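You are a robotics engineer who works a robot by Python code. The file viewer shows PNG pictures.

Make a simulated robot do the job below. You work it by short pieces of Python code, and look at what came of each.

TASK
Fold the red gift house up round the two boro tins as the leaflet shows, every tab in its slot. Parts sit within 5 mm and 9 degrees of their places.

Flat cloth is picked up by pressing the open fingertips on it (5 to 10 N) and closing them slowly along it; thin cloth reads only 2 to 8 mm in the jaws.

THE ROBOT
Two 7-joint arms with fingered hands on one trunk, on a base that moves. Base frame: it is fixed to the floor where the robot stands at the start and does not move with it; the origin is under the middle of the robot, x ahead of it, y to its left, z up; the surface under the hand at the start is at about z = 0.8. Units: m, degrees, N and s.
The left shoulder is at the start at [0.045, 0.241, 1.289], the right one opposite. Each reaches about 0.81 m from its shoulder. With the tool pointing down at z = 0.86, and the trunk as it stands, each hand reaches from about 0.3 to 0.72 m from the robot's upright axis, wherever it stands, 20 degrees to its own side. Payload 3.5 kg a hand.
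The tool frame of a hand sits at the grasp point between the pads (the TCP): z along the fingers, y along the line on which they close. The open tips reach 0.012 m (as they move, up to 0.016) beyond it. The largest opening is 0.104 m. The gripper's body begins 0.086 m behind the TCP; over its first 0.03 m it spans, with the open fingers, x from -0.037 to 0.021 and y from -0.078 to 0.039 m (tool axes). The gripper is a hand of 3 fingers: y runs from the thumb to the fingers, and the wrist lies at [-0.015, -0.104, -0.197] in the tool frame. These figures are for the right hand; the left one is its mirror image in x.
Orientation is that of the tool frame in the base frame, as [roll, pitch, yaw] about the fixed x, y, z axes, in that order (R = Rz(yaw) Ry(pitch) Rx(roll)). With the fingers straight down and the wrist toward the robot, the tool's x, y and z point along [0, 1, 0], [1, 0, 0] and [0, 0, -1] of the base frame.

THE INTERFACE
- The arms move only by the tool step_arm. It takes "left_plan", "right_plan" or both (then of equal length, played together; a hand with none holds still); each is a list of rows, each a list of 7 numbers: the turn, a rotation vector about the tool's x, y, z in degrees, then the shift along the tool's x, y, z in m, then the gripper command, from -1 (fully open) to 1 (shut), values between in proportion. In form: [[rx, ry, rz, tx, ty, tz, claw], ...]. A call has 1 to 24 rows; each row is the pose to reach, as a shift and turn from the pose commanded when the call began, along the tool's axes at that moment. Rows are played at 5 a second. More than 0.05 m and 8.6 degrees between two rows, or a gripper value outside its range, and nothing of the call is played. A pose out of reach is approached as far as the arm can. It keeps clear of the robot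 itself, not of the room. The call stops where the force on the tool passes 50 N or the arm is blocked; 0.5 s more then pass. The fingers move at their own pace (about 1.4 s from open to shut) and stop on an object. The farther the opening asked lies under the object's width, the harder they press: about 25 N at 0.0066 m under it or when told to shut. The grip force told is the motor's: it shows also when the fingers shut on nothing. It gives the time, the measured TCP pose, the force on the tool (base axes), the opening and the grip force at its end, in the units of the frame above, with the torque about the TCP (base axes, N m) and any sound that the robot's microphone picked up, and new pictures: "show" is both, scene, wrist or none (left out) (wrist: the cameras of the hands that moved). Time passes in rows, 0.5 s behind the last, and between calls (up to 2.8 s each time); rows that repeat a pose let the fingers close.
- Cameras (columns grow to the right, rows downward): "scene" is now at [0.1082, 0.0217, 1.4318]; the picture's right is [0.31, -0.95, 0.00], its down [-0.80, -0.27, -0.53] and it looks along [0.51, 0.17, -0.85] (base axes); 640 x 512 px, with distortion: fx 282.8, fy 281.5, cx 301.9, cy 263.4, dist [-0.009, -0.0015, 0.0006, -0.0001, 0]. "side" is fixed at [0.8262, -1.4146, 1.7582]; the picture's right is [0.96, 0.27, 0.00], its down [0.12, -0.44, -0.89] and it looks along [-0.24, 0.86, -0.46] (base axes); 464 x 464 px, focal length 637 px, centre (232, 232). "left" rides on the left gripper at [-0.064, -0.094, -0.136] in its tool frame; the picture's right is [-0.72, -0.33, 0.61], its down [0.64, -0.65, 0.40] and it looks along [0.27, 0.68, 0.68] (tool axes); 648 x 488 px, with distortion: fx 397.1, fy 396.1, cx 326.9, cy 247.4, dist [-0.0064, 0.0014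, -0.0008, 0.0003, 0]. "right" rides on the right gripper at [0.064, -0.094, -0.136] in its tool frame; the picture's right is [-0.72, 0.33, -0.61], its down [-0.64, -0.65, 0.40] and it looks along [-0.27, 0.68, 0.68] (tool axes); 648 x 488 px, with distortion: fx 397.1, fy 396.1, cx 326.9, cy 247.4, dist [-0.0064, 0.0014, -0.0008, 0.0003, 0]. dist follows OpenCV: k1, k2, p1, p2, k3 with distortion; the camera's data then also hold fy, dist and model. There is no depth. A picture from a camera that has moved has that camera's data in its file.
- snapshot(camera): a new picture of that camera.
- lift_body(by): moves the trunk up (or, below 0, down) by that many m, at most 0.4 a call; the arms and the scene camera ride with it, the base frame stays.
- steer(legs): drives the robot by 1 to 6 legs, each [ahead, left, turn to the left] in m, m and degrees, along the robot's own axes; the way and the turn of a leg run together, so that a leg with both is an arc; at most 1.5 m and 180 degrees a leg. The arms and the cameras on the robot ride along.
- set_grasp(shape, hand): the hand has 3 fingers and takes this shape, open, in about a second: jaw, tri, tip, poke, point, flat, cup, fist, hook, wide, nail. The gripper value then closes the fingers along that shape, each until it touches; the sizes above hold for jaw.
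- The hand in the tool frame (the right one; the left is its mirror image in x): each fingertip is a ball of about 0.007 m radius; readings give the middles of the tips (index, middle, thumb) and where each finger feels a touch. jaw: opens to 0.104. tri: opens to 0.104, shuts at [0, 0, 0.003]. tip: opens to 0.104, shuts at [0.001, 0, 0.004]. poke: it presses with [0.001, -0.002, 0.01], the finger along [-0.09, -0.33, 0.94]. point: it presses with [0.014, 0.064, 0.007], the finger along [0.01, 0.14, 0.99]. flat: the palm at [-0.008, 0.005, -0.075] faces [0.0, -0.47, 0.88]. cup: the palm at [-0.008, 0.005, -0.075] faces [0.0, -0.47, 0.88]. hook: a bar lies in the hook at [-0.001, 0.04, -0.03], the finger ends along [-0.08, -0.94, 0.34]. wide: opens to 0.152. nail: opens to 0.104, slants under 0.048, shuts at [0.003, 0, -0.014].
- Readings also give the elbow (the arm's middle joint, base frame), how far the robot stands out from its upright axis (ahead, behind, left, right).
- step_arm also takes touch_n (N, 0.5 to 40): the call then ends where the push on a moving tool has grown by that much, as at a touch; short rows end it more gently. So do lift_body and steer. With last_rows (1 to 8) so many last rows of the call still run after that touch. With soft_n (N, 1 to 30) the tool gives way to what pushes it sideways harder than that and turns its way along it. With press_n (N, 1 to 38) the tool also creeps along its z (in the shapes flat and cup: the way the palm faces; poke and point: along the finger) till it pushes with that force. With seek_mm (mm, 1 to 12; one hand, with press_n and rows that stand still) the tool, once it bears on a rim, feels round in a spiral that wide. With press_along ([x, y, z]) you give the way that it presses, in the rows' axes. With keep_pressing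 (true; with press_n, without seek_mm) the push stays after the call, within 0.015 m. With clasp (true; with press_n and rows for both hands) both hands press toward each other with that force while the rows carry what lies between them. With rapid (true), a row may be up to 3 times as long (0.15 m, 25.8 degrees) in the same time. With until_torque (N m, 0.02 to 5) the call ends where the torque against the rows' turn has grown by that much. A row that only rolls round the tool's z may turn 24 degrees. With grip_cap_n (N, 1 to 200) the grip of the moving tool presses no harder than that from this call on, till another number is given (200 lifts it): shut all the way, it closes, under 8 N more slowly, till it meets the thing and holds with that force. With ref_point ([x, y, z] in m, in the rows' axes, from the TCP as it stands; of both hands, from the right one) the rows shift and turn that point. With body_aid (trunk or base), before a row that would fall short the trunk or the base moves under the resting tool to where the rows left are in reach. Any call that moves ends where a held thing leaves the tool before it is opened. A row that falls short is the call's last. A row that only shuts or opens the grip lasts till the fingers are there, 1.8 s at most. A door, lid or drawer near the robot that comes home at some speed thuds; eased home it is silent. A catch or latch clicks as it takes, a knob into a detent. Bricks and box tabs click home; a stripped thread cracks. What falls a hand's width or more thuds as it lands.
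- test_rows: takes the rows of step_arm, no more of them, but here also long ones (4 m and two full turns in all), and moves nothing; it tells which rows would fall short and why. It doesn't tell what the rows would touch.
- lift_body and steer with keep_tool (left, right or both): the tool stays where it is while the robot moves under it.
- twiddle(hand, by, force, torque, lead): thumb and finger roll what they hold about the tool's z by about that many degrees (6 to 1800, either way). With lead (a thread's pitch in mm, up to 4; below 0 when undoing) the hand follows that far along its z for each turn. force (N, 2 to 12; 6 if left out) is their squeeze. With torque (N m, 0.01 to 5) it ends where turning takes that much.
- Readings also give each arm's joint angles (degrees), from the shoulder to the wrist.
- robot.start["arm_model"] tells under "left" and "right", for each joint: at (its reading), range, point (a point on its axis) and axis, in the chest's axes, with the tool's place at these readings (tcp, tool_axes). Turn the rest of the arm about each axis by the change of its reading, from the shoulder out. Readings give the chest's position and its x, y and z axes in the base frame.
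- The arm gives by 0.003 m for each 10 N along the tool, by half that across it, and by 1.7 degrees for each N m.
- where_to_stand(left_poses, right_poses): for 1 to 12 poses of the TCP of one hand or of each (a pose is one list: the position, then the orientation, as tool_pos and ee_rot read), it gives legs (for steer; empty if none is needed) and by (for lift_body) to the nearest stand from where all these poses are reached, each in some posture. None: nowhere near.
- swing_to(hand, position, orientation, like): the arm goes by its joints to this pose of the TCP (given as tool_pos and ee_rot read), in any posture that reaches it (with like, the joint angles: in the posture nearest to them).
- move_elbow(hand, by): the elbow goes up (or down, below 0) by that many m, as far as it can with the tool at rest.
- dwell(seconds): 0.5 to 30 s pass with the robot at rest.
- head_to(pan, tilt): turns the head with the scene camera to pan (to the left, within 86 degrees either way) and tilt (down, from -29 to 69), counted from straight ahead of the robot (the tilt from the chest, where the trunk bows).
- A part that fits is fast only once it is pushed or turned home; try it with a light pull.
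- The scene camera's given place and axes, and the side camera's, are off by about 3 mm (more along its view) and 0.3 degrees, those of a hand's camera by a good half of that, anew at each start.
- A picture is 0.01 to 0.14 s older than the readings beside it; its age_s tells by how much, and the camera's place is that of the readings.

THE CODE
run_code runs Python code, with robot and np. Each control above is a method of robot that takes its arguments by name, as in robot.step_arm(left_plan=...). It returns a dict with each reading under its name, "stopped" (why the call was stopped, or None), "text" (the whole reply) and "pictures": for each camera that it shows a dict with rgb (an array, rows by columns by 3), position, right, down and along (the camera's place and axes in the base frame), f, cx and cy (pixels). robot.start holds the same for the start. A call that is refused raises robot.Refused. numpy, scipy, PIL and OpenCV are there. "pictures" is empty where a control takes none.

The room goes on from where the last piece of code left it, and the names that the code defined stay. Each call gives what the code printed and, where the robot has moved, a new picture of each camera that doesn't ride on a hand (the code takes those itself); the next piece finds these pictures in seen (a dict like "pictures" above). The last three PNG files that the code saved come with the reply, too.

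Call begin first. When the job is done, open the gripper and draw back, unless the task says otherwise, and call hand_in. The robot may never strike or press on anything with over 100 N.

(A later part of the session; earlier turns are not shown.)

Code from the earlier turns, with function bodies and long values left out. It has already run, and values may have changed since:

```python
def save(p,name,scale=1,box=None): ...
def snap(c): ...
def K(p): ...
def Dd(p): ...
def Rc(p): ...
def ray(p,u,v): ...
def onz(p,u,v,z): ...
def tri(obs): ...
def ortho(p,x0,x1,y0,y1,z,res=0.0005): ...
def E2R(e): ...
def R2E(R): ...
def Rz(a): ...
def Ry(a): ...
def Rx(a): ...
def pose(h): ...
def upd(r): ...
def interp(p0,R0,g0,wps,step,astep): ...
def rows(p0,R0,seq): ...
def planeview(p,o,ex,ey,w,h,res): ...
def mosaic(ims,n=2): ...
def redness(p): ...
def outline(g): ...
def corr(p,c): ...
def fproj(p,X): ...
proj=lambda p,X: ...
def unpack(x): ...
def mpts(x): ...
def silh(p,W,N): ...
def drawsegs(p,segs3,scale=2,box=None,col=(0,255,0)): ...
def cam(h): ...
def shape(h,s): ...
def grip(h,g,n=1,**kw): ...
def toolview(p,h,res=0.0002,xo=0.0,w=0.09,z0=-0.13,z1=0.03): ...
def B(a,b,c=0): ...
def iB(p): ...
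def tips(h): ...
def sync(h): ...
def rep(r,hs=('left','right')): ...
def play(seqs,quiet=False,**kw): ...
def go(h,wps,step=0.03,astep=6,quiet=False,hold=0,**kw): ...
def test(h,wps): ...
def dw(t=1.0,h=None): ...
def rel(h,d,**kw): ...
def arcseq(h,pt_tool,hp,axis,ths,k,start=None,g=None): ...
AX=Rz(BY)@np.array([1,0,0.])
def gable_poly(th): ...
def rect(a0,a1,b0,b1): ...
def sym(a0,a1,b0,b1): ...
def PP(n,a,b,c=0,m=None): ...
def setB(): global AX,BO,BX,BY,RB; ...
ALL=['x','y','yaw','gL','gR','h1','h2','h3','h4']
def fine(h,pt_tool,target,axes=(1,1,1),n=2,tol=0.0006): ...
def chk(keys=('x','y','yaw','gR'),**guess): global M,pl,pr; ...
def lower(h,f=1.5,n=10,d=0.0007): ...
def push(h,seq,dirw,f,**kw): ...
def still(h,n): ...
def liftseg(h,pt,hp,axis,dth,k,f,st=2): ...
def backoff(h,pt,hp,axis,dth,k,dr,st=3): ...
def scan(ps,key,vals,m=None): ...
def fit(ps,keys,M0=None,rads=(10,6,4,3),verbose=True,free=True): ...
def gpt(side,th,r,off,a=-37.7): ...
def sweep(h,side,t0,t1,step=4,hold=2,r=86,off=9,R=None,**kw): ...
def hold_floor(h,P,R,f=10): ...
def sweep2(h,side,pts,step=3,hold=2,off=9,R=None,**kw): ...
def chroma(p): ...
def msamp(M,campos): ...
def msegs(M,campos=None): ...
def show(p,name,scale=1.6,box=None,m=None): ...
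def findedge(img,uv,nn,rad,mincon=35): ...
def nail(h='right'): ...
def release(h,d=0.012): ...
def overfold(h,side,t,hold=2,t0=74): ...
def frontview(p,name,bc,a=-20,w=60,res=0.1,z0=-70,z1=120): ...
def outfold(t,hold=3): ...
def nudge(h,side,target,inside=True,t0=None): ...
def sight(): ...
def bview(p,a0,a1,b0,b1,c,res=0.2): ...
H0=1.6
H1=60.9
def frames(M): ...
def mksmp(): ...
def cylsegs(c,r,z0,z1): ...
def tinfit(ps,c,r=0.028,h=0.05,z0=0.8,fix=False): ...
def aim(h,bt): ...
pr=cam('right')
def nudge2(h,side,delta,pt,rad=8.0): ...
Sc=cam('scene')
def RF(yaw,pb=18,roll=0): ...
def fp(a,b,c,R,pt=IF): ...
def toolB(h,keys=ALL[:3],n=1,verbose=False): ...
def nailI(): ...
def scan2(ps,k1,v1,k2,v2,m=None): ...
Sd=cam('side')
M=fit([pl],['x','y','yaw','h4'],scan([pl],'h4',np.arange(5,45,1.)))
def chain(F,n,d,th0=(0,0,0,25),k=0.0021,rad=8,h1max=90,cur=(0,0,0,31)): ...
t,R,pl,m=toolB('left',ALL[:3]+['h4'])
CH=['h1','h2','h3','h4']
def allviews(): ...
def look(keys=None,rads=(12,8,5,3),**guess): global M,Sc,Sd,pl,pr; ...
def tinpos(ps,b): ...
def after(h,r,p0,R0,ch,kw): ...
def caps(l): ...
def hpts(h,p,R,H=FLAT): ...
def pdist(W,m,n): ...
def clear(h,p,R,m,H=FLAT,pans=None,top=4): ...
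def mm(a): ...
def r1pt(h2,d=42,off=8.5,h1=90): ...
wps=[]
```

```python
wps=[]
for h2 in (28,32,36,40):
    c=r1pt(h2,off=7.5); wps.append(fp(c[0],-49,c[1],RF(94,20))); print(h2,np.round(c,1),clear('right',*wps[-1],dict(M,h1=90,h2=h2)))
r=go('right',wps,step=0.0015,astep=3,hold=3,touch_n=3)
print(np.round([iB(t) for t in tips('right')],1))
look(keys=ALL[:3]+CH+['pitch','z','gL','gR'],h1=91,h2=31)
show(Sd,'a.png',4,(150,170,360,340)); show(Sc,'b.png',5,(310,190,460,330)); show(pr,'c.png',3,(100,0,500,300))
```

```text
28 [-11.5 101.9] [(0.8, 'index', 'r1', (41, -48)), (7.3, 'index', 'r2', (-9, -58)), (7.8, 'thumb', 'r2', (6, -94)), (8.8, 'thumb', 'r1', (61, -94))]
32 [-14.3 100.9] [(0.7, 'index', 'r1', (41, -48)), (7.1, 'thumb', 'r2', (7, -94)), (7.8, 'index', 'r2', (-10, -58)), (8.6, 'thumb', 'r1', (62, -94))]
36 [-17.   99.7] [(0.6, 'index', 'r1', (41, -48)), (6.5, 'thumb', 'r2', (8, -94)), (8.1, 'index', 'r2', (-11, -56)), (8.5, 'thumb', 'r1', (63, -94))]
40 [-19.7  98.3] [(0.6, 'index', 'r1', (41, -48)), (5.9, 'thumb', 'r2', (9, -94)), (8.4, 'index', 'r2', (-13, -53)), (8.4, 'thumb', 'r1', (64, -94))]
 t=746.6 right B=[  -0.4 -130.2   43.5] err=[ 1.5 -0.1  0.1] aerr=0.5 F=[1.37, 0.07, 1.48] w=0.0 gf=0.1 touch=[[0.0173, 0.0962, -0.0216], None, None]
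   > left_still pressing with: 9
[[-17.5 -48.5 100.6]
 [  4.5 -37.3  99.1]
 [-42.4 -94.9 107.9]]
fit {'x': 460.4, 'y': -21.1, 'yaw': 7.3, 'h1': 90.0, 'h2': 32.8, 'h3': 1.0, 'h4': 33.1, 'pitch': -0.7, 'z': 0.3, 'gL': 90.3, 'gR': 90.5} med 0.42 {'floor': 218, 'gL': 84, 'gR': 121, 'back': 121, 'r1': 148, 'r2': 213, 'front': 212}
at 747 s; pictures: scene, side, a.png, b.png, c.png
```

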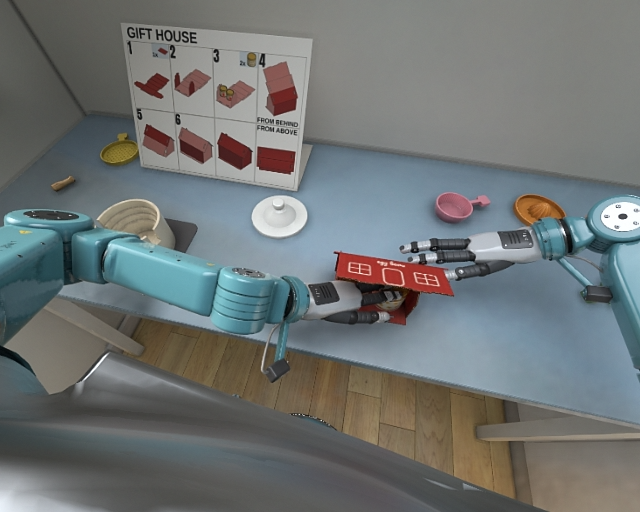

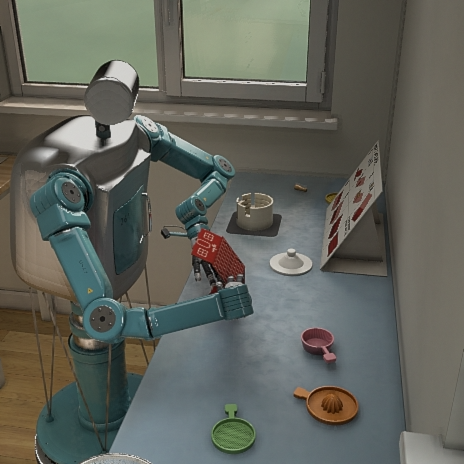

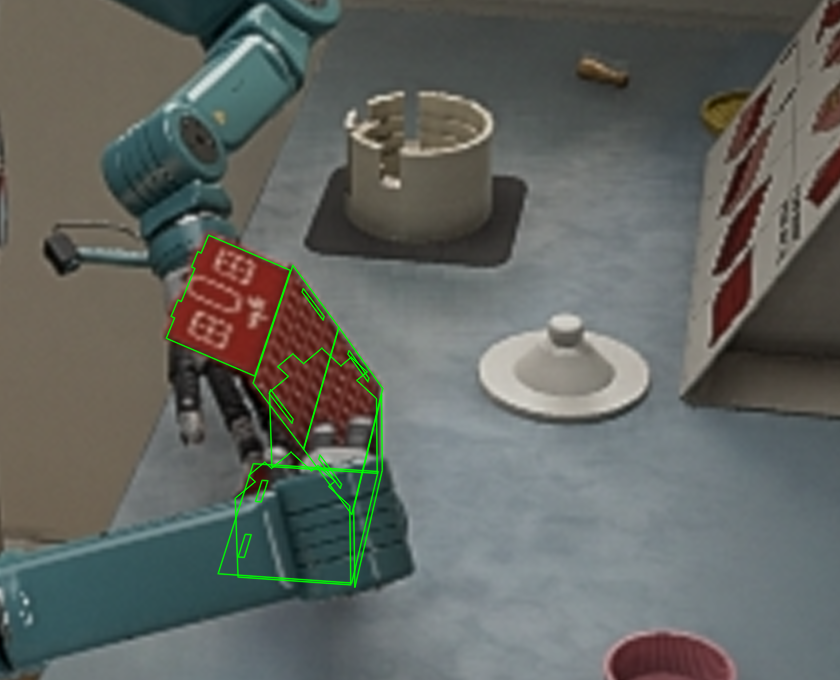

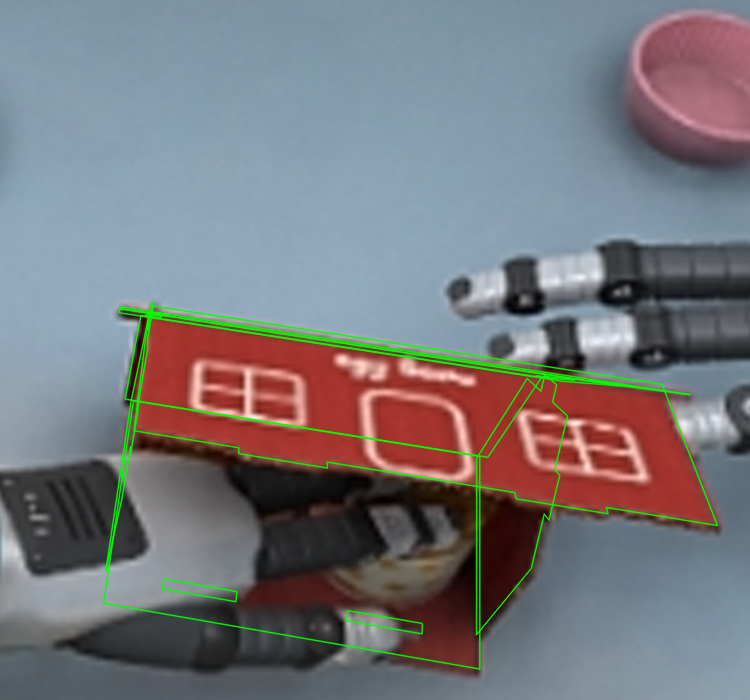

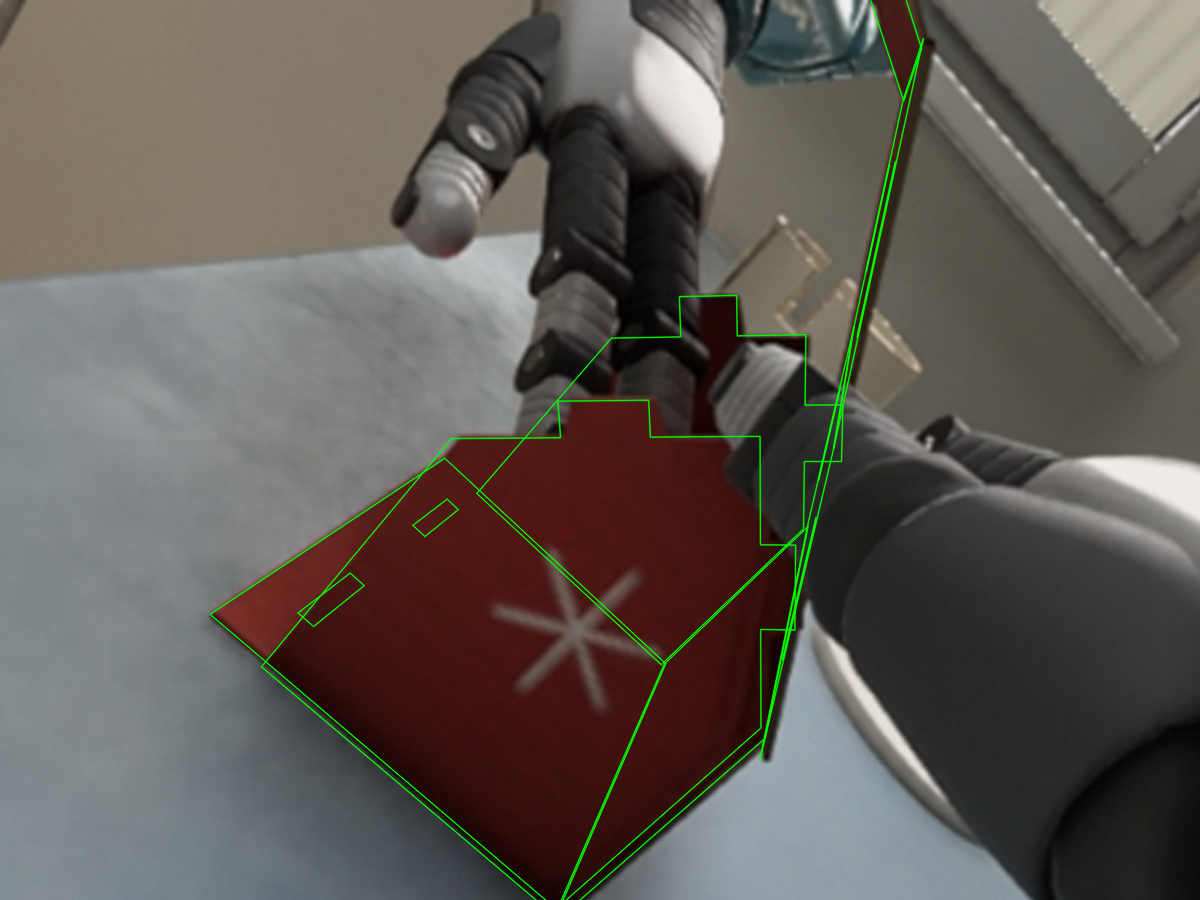

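```python
print(clear('left',*pose('left'),dict(M,h1=90,h2=46),pans=['r1','r2','front','back']))
wps=[]
for h2 in (44,48,52,55):
    c=r1pt(h2,off=7.5); wps.append(fp(c[0],-49,c[1],RF(94,20)))
r=go('right',wps,step=0.0012,astep=3,hold=3,touch_n=4)
print(r['text'][:600])
print(np.round([iB(t) for t in tips('right')],1))
look(keys=ALL[:3]+CH+['pitch','z','gL','gR'],h1=90,h2=44)
show(Sd,'a.png',4,(150,170,360,340)); show(Sc,'b.png',5,(310,190,460,330)); show(pr,'c.png',3,(100,0,500,300))
```

```text
[(15.4, 'palm', 'front', (47, 81)), (19.0, 'palm', 'r2', (29, 46)), (21.0, 'middle', 'r1', (37, -22)), (21.2, 'middle', 'r2', (-3, -4))]
 t=749.6 right B=[  -8.7 -129.9   37.2] err=[2.1 0.3 0.6] aerr=1.1 F=[2.3, 0.91, 3.86] w=0.096 gf=0.1 touch=[[0.014, 0.0964, -0.0221], None, None]
   > left_still pressing with: 9
time: 749.6
left_tool_pos: [0.3562, 0.0092, 0.8114]
left_ee_rot: [164.9, -0.2, 39.1]
left_contact_force: [-0.9, 0.6, 8.5]
left_mean force: [-0.17, -0.05, 9.08]
left_still pressing with: 9
left_wrist_torque: [-0.61, -0.61, 0.03]
left_gripper_width: 0.096
left_grip_force: 0.1
left_shape: flat
left_fingertips: [[-0.012, 0.0963, -0.0254], [0.0109, 0.1054, -0.0188], [-0.0398, 0.0556, -0.0474]]
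left_touch: [-, [0.0111, 0.1045, -0.015], -]
left_joint angles: [56.7, 40.8, -88.7, 135.1, 8.7, -56.7, 52.5]
left_elbow: [0.2641, 0.417, 0.9784]
right_tool_pos: [0.4696, -0.15, 0.8377]
right_ee_rot: [159.5, -
[[-24.4 -48.7  95. ]
 [ -3.1 -37.4  93.4]
 [-50.4 -94.7 101.9]]
fit {'x': 460.7, 'y': -20.9, 'yaw': 7.5, 'h1': 91.8, 'h2': 42.8, 'h3': -1.5, 'h4': 35.1, 'pitch': 0.2, 'z': -1.5, 'gL': 90.6, 'gR': 89.4} med 0.4 {'floor': 225, 'gL': 109, 'gR': 82, 'back': 111, 'r1': 139, 'r2': 195, 'front': 212}
at 750 s; pictures: scene, side, a.png, b.png, c.png
```

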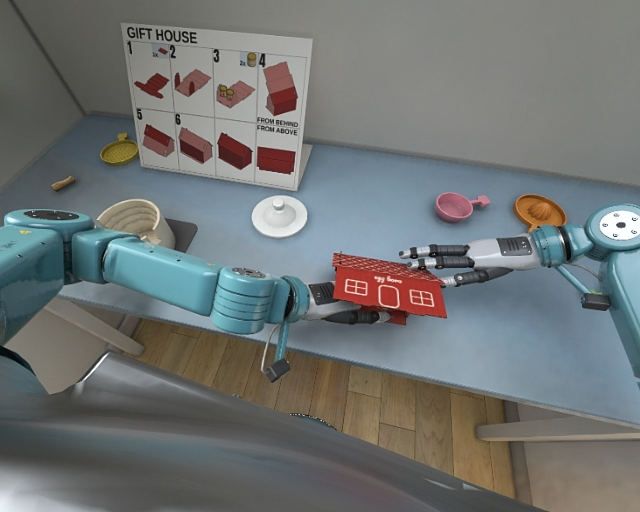

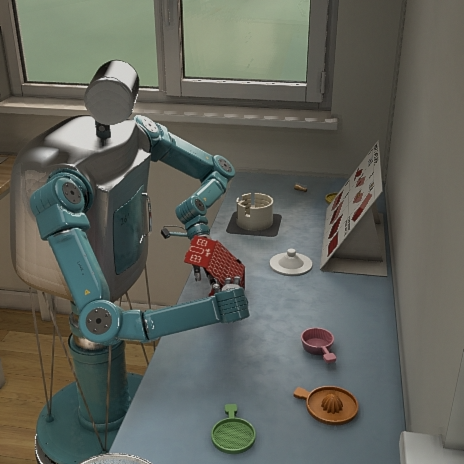

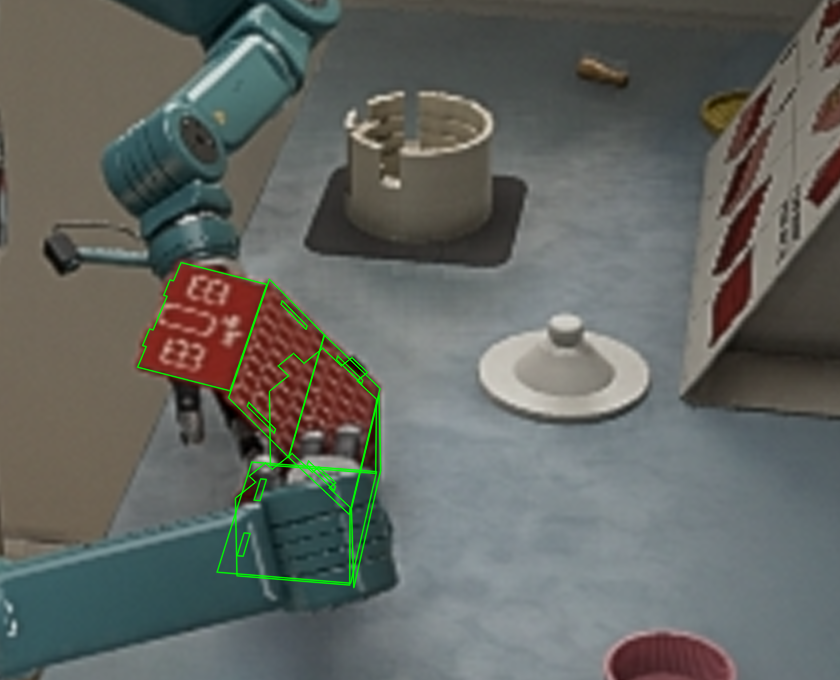

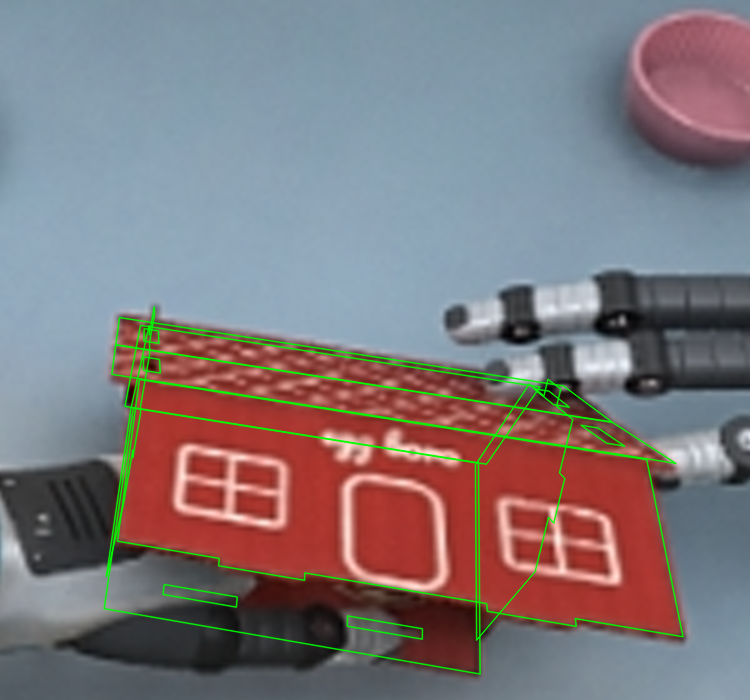

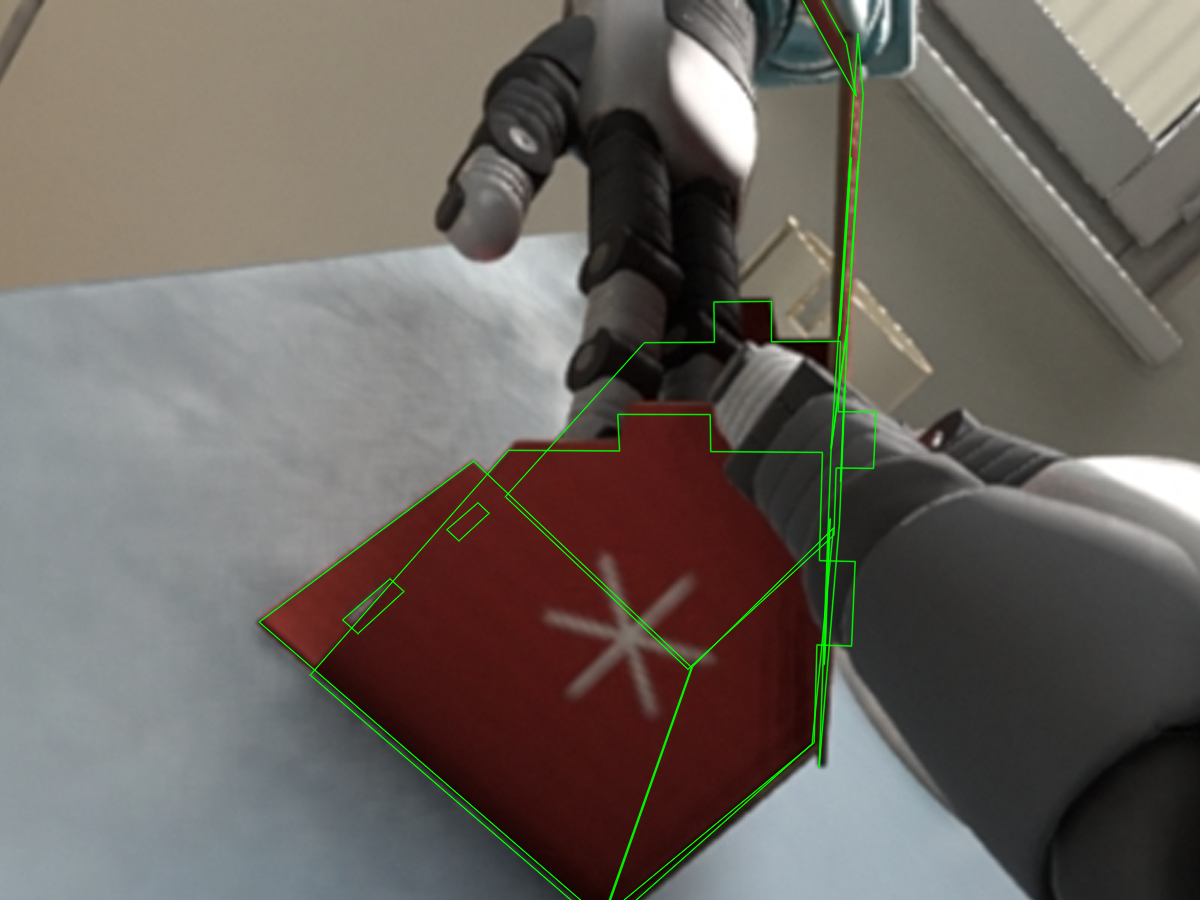

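```python
print(r['text'])
save(Sd['rgb'][230:300,200:270],'a.png') if False else None
import cv2
def crop(p,box,s,name): 
    x0,y0,x1,y1=box; im=cv2.resize(p['rgb'][y0:y1,x0:x1],None,fx=s,fy=s,interpolation=cv2.INTER_CUBIC); 
    from PIL import Image; Image.fromarray(im).save(name)
crop(Sd,(180,220,270,310),10,'a.png'); crop(pl,(0,0,648,488),1.6,'b.png')
```

```text
time: 749.6
left_tool_pos: [0.3562, 0.0092, 0.8114]
left_ee_rot: [164.9, -0.2, 39.1]
left_contact_force: [-0.9, 0.6, 8.5]
left_mean force: [-0.17, -0.05, 9.08]
left_still pressing with: 9
left_wrist_torque: [-0.61, -0.61, 0.03]
left_gripper_width: 0.096
left_grip_force: 0.1
left_shape: flat
left_fingertips: [[-0.012, 0.0963, -0.0254], [0.0109, 0.1054, -0.0188], [-0.0398, 0.0556, -0.0474]]
left_touch: [-, [0.0111, 0.1045, -0.015], -]
left_joint angles: [56.7, 40.8, -88.7, 135.1, 8.7, -56.7, 52.5]
left_elbow: [0.2641, 0.417, 0.9784]
right_tool_pos: [0.4696, -0.15, 0.8377]
right_ee_rot: [159.5, -0.3, -169.1]
right_contact_force: [2.1, 2.0, 4.8]
right_mean force: [2.3, 0.91, 3.86]
right_wrist_torque: [0.25, 0.29, -0.26]
right_gripper_width: 0.096
right_grip_force: 0.1
right_shape: flat
right_fingertips: [[0.0115, 0.0969, -0.0254], [-0.0104, 0.1059, -0.0205], [0.04, 0.0576, -0.0473]]
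right_touch: [[0.014, 0.0964, -0.0221], -, -]
right_joint angles: [44.6, 32.5, -28.3, 84.6, 98.6, -89.0, -73.7]
right_elbow: [0.2529, -0.3913, 0.9444]
right joints allow a turn about the tool's z of: [140.0, -120.0]
trunk travel left (down, up): [-0.244, 0.51]
robot x, y, heading: [0.0007, 0.0007, 0.0]
stands out: [0.568, 0.24, 0.477, 0.465]
chest position: [0.0629, -0.0008, 1.1504]
chest axes: [[0.9844, 0.0, -0.1757], [0.0, 1.0, -0.0003], [0.1757, 0.0003, 0.9844]]
head pan, tilt: [18.3, 57.7]
at 750 s; pictures: a.png, b.png
```

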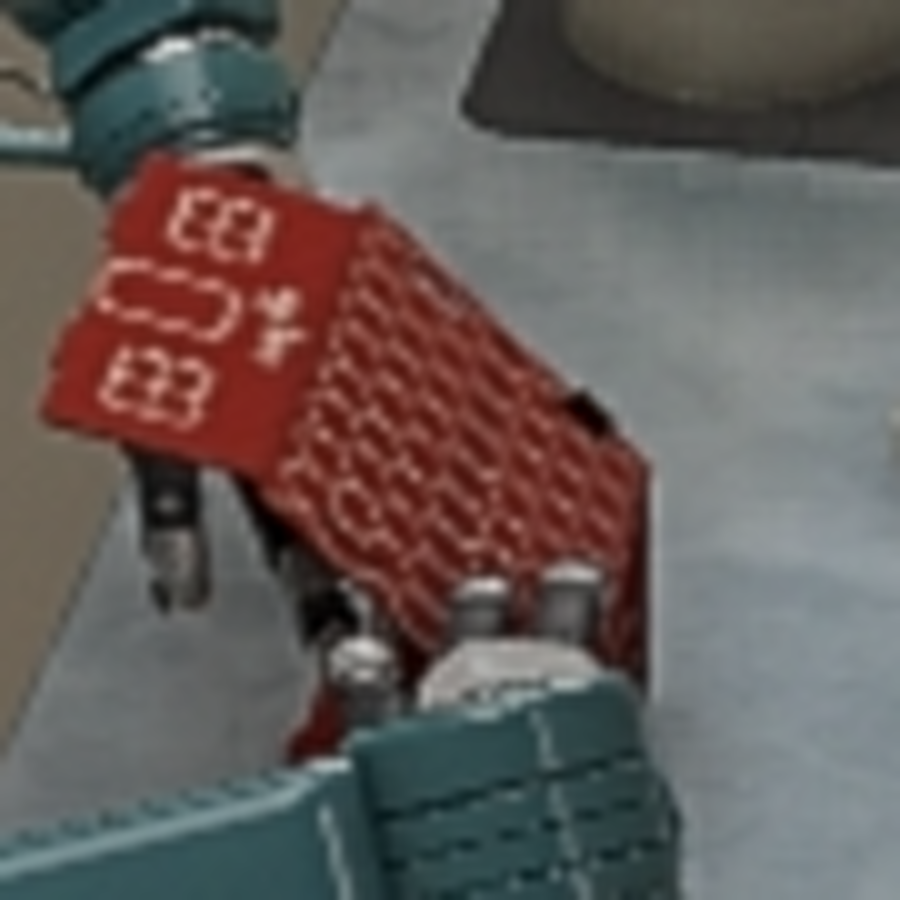

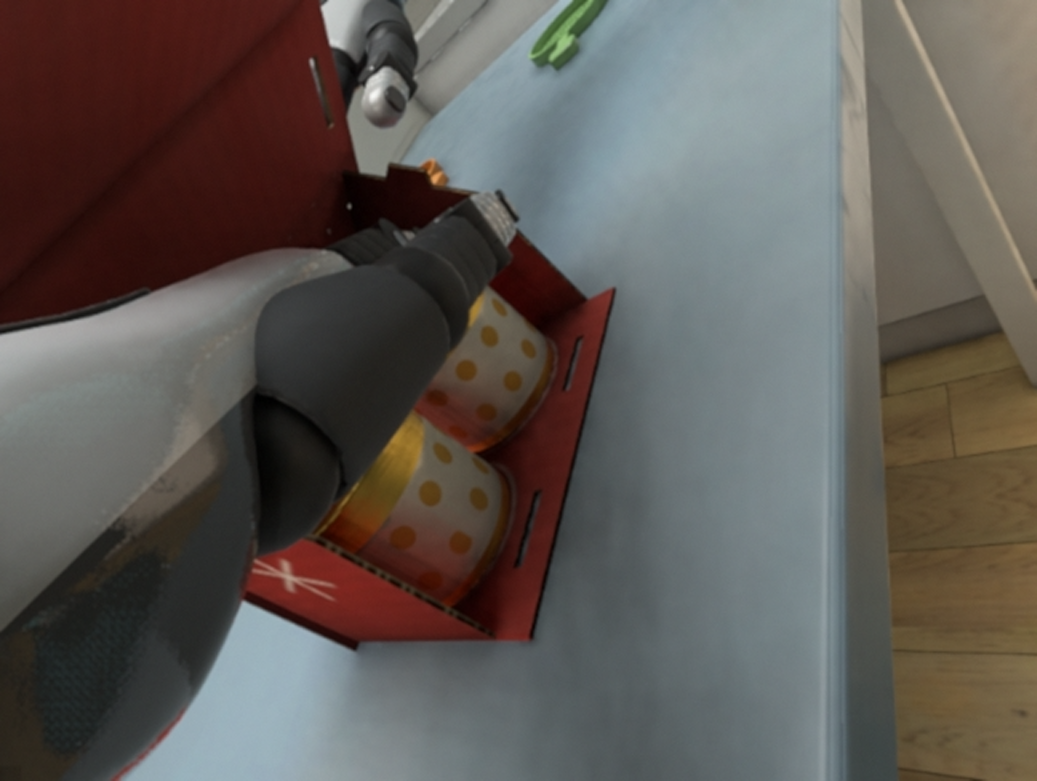

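```python
n1=-(AX*0.6+np.array([0,0,0.8]))
r=push('right',still('right',10),n1,7.5)
print(np.round([iB(t) for t in tips('right')],1))
print([l for l in r['text'].split('\n') if 'force' in l or 'sound' in l or 'click' in l])
```

```text
 t=752.1 right B=[  -9.2 -130.    38.9] err=[1.3 0.1 1.8] aerr=1.3 F=[4.24, 1.07, 5.58] w=0.0001 gf=0.0 touch=[[0.0141, 0.0951, -0.0224], None, None]
   > left_still pressing with: 9
[[-23.3 -49.5  95.8]
 [ -3.  -37.7  95.3]
 [-50.4 -94.8 103.8]]
['left_contact_force: [-0.3, 0.2, 8.2]', 'left_mean force: [-0.34, 0.33, 8.64]', 'left_grip_force: 0.0', 'right_contact_force: [4.6, 0.8, 6.4]', 'right_mean force: [4.24, 1.07, 5.58]', 'right_grip_force: 0.0']
at 752 s; pictures: scene, side
```

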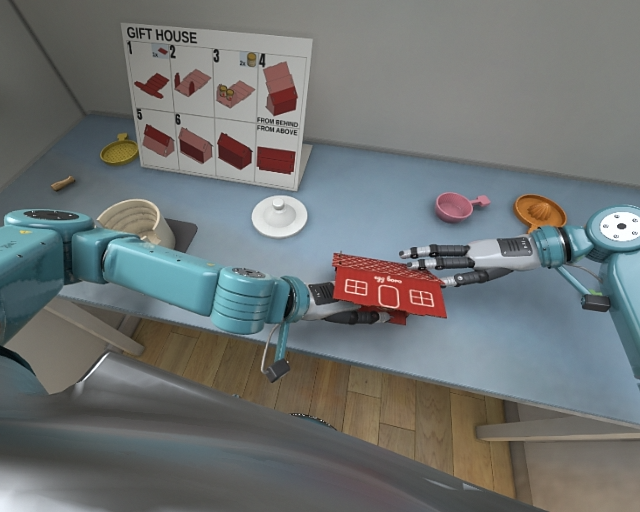

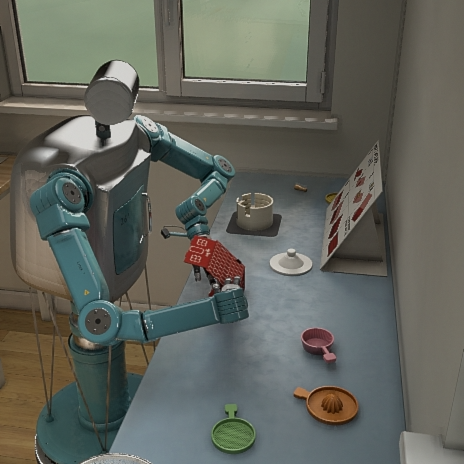

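```python
sync('right')
nb=(AX*0.707+np.array([0,0,0.707]))
for k in range(3):
    r=rel('right',nb*0.004,step=0.002,hold=3)
    print(np.round([iB(t) for t in tips('right')][0],1))
look(keys=ALL[:3]+CH+['pitch','z'],h1=90,h2=40)
show(Sd,'a.png',4,(150,170,360,340)); show(Sc,'b.png',5,(310,190,460,330)); show(pr,'c.png',3,(100,0,500,300))
```

```text
t=753.6 right B=[  -8.1 -129.3   39. ] err=[-1.7  0.7 -2.7] aerr=0.3 F=[3.25, 1.41, 4.66] w=0.0959 gf=0.0 touch=[[0.0157, 0.0937, -0.0213], None, None]
   > left_still pressing with: 9
[-25.  -50.   94.9]
 t=755.0 right B=[  -7.6 -129.5   39.2] err=[-4.1  0.5 -5.4] aerr=1.0 F=[0.94, 0.85, 2.46] w=0.0959 gf=0.0 touch=[[0.0163, 0.0931, -0.0202], None, None]
   > left_still pressing with: 9
[-25.3 -49.3  95.1]
 t=756.4 right B=[  -3.4 -128.9   42.6] err=[-2.   0.8 -3.6] aerr=0.8 F=[0.9, 0.19, 0.37] w=0.0959 gf=0.1 touch=[[0.0152, 0.0936, -0.0194], None, None]
   > left_still pressing with: 9
[-21.2 -48.5  98.2]
fit {'x': 460.3, 'y': -20.6, 'yaw': 7.5, 'h1': 92.9, 'h2': 34.3, 'h3': 2.2, 'h4': 33.1, 'pitch': 0.1, 'z': -0.7} med 0.43 {'floor': 223, 'gL': 88, 'gR': 105, 'back': 117, 'r1': 143, 'r2': 201, 'front': 226}
at 756 s; pictures: scene, side, a.png, b.png, c.png
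```

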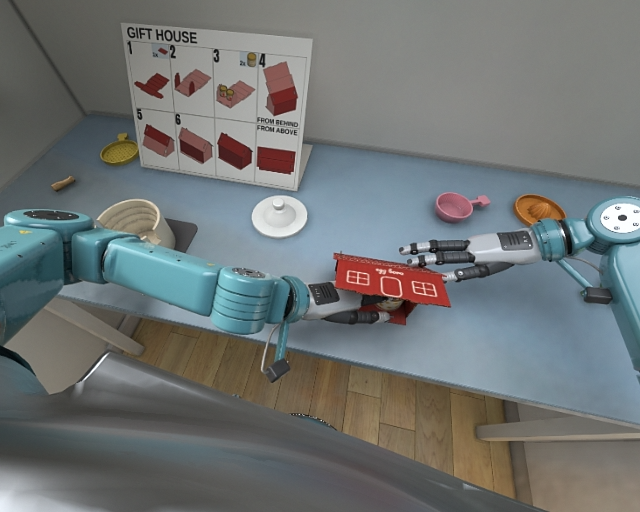

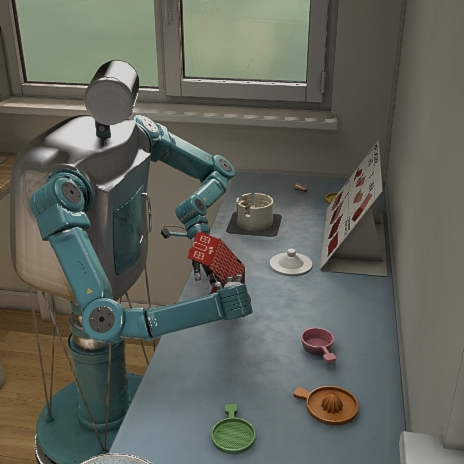

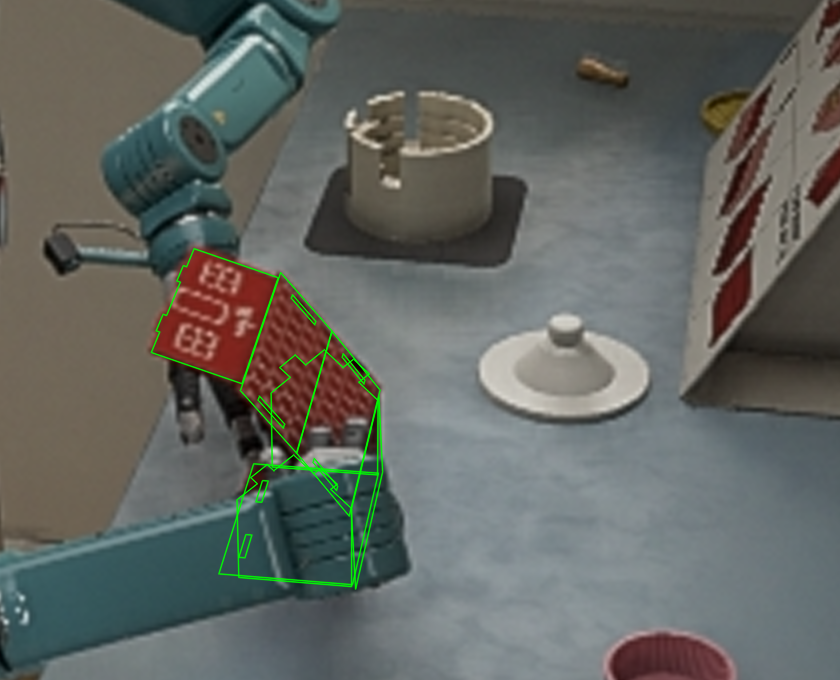

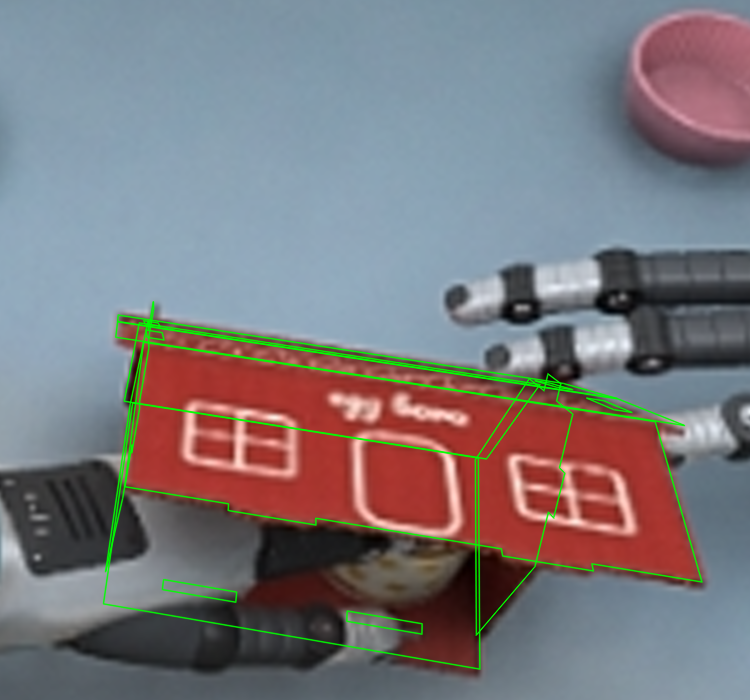

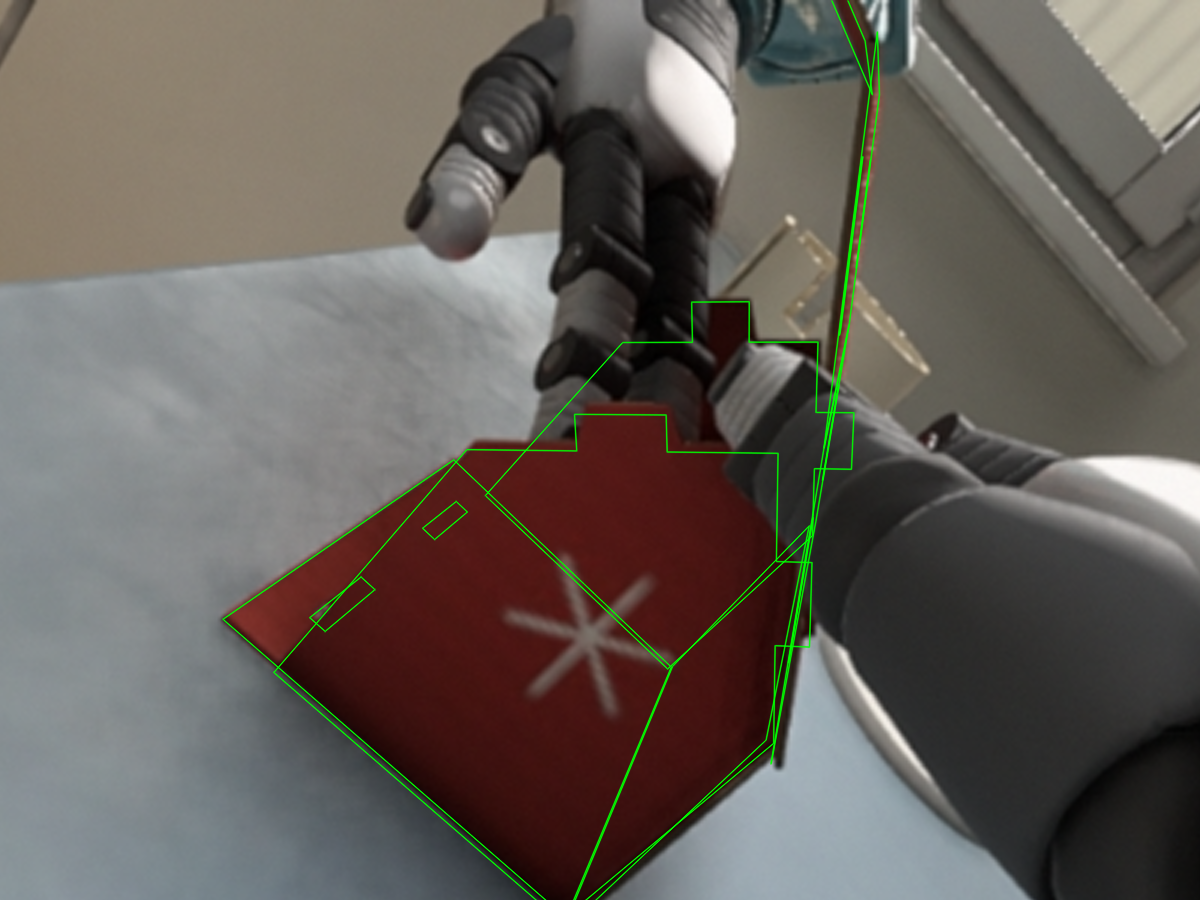

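```python
r=rel('right',-nb*0.007,step=0.0012,hold=2,touch_n=4)
n1=-(AX*0.45+np.array([0,0,0.89]))
r=push('right',still('right',20),n1,13)
print(np.round([iB(t) for t in tips('right')],1))
look(keys=ALL[:3]+CH+['pitch','z'],h1=90,h2=45,h3=0)
show(Sd,'a.png',4,(150,170,360,340)); crop(pl,(130,0,400,260),4,'b.png'); crop(pr,(250,100,450,300),5,'c.png')
```

```text
t=758.2 right B=[  -8.1 -129.6   40.4] err=[-1.8  0.1 -0.8] aerr=0.7 F=[1.29, -0.81, 0.42] w=0.0 gf=0.1 touch=[[0.0156, 0.0953, -0.0221], None, None]
   > left_still pressing with: 9
 t=762.8 right B=[  -9.6 -127.    35.9] err=[1.3 2.7 3.7] aerr=1.5 F=[6.09, 1.55, 9.69] w=0.0 gf=0.0 touch=[[0.0142, 0.0945, -0.0219], None, None]
   > left_still pressing with: 9
[[-24.8 -47.5  93.7]
 [ -2.6 -35.9  94.2]
 [-50.5 -92.9 101.6]]
fit {'x': 459.3, 'y': -19.7, 'yaw': 7.2, 'h1': 91.8, 'h2': 42.5, 'h3': -0.6, 'h4': 34.5, 'pitch': 0.1, 'z': -0.4} med 0.49 {'floor': 235, 'gL': 101, 'gR': 107, 'back': 115, 'r1': 166, 'r2': 198, 'front': 233}
at 763 s; pictures: scene, side, a.png, b.png, c.png
```

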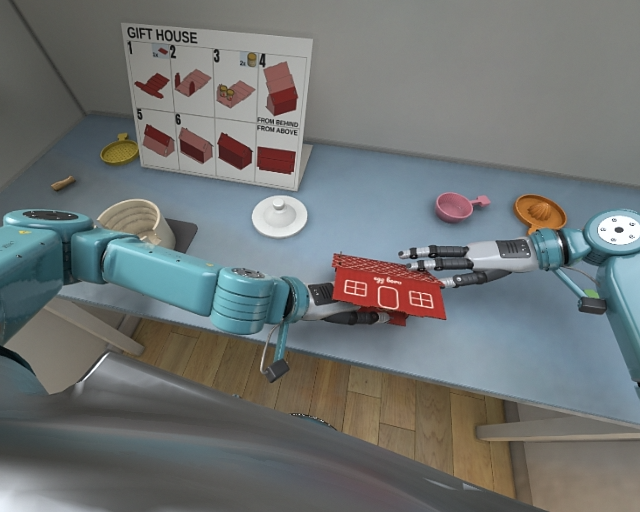

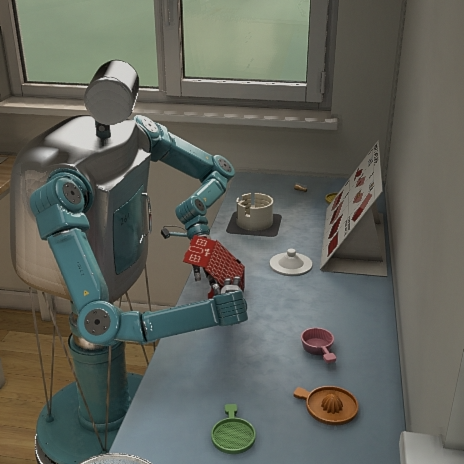

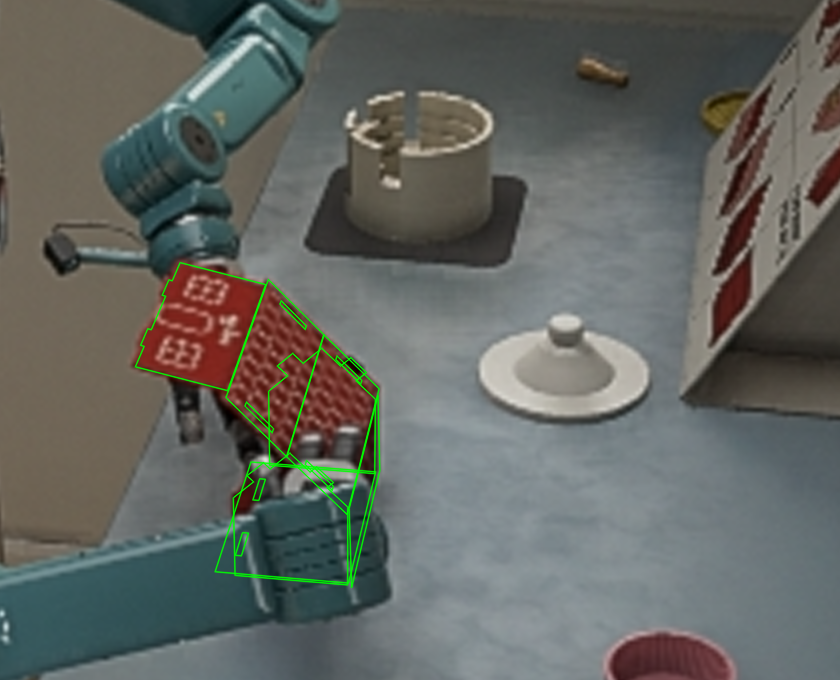

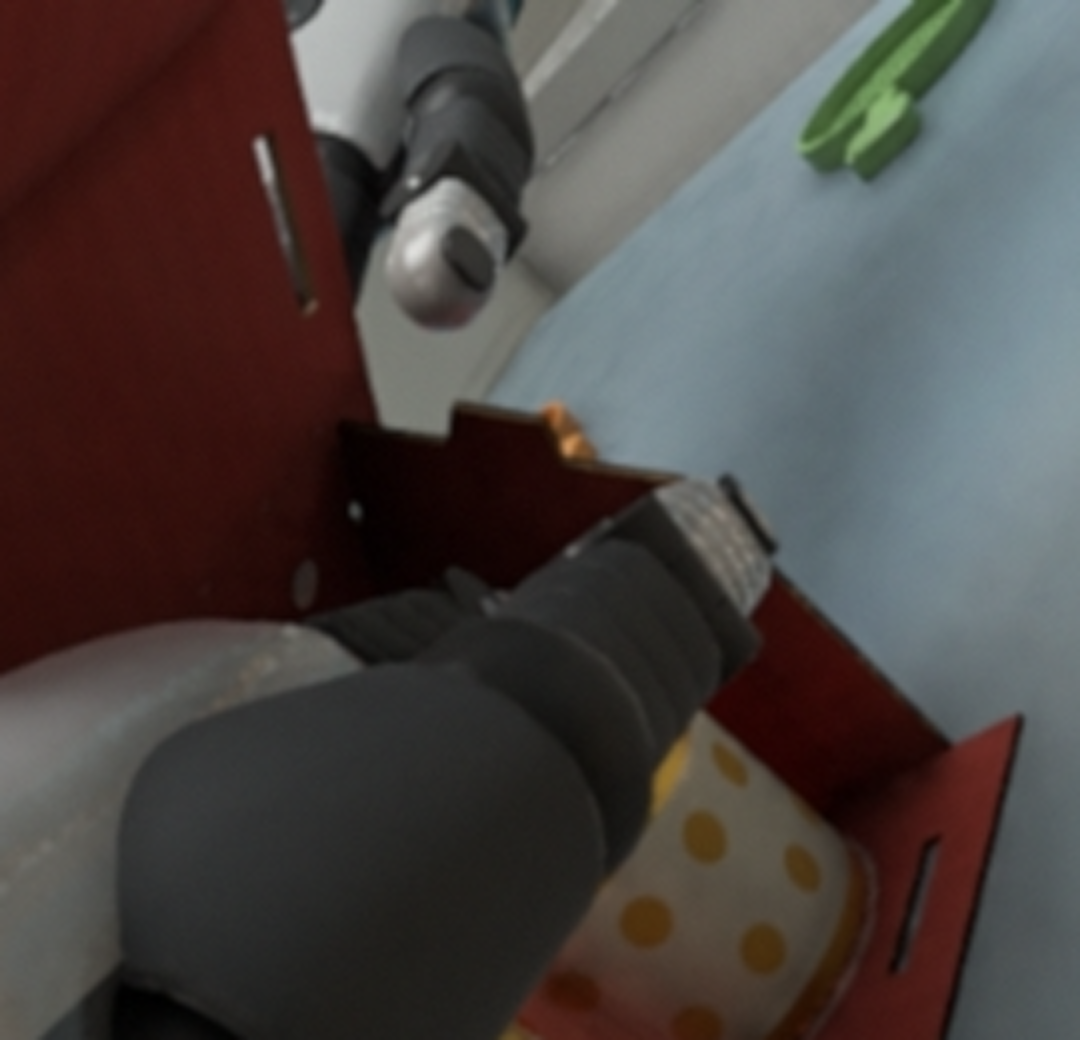

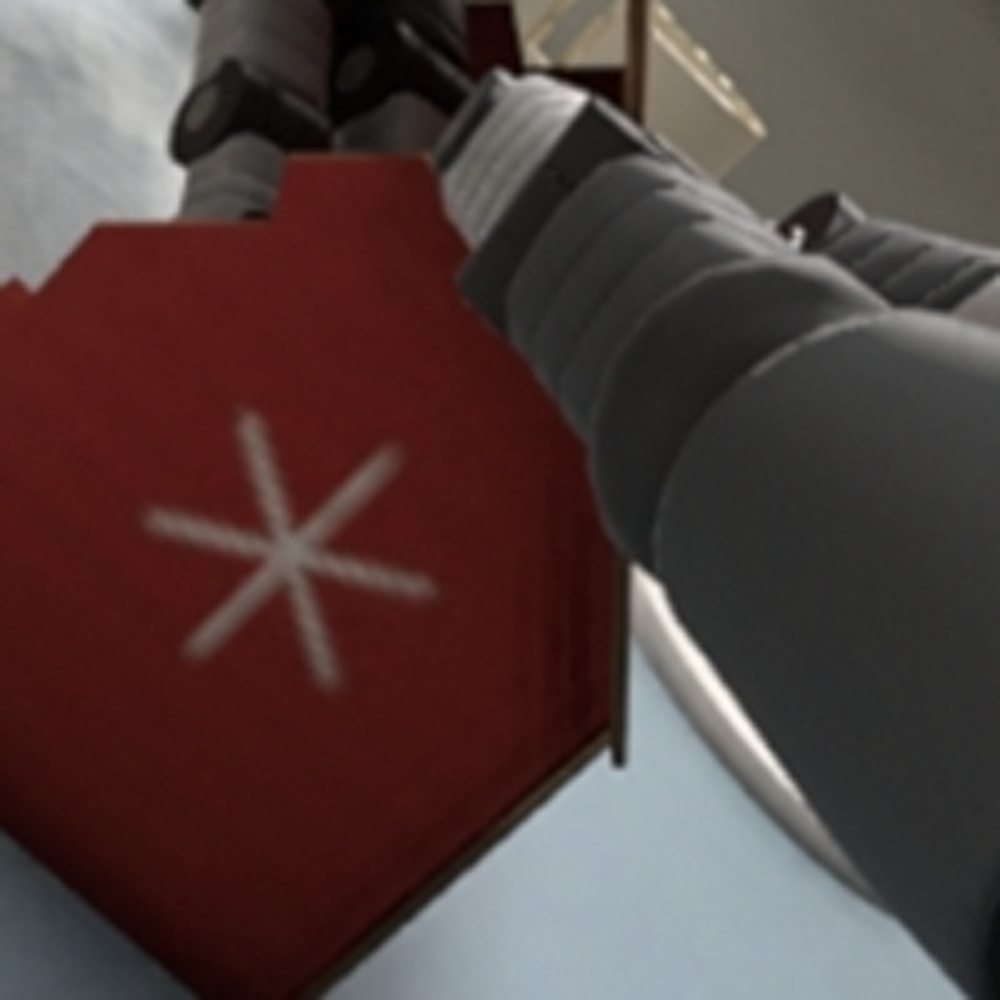

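```python
r=push('right',still('right',12),n1,4)
print(np.round([iB(t) for t in tips('right')][0],1))
dw(30,'right');dw(30,'right')
print(np.round([iB(t) for t in tips('right')][0],1))
sync('right')
for k in range(5):
    r=rel('right',nb*0.004,step=0.002,hold=1,quiet=True)
    r=dw(2)
    look(keys=['x','y','yaw']+CH,h1=90,h2=M['h1']+M['h2']-90-2)
    print(np.round([iB(t) for t in tips('right')][0],1),r['right_contact_force'],r.get('right_mean force'),r.get('right_touch'),round(M['h1']+M['h2'],1))
show(Sd,'a.png',4,(150,170,360,340)); show(pr,'c.png',3,(100,0,500,300))
```

```text
t=765.7 right B=[  -6.  -128.5   41.2] err=[0.8 1.2 1. ] aerr=0.6 F=[2.55, 2.61, 6.4] w=0.096 gf=0.0 touch=[[0.0162, 0.0913, -0.018], None, None]
   > left_still pressing with: 9
[-22.7 -49.5  94.5]
 t=795.7 right B=[  -6.  -128.1   41.1] err=[0.8 1.6 0.9] aerr=0.8 F=[0.65, 0.02, 0.76] w=0.096 gf=0.0 touch=[[0.0156, 0.0944, -0.0202], None, None]
   > left_still pressing with: 9
 t=825.7 right B=[  -5.9 -128.5   40.7] err=[0.9 1.2 0.5] aerr=0.8 F=[0.63, 0.1, 0.85] w=0.0 gf=0.0 touch=[[0.0159, 0.0955, -0.0198], None, None]
   > left_still pressing with: 9
[-22.8 -47.4  97.2]
fit {'x': 458.2, 'y': -21.2, 'yaw': 6.8, 'h1': 92.1, 'h2': 33.6, 'h3': -0.1, 'h4': 32.9} med 0.41 {'floor': 214, 'gL': 92, 'gR': 112, 'back': 115, 'r1': 129, 'r2': 164, 'front': 230}
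[-19.7 -47.9 100.4] [0.4, 0.0, 0.9] [0.36, 0.01, 0.47] [[0.0153, 0.0954, -0.0202], None, None] 125.7
fit {'x': 459.0, 'y': -21.5, 'yaw': 6.8, 'h1': 91.0, 'h2': 30.3, 'h3': 4.2, 'h4': 31.1} med 0.4 {'floor': 207, 'gL': 74, 'gR': 139, 'back': 81, 'r1': 139, 'r2': 193, 'front': 215}
[-18.  -47.1 100.3] [-0.4, -0.1, -0.1] [0.42, -0.05, -0.14] None 121.3
fit {'x': 459.0, 'y': -20.5, 'yaw': 6.7, 'h1': 87.9, 'h2': 32.7, 'h3': 0.5, 'h4': 32.7} med 0.41 {'floor': 206, 'gL': 69, 'gR': 133, 'back': 87, 'r1': 112, 'r2': 175, 'front': 249}
[-14.8 -46.7 103.1] [-0.4, -0.4, 0.9] [0.27, -0.22, 0.1] None 120.6
fit {'x': 458.5, 'y': -21.0, 'yaw': 6.6, 'h1': 84.8, 'h2': 34.6, 'h3': -1.4, 'h4': 33.4} med 0.41 {'floor': 182, 'gL': 74, 'gR': 136, 'back': 103, 'r1': 115, 'r2': 245, 'front': 249}
[-13.  -46.  107.8] [0.3, 0.8, 0.1] [0.2, -0.07, 0.01] None 119.3
fit {'x': 459.2, 'y': -20.5, 'yaw': 7.2, 'h1': 93.7, 'h2': 26.0, 'h3': -16.4, 'h4': 58.2} med 0.47 {'floor': 175, 'gL': 74, 'gR': 122, 'back': 97, 'r1': 66, 'r2': 170, 'front': 155}
[ -9.9 -44.7 111. ] [-0.6, -0.2, 0.6] [-0.01, -0.03, 0.12] None 119.8
at 840 s; pictures: scene, side, a.png, c.png
```

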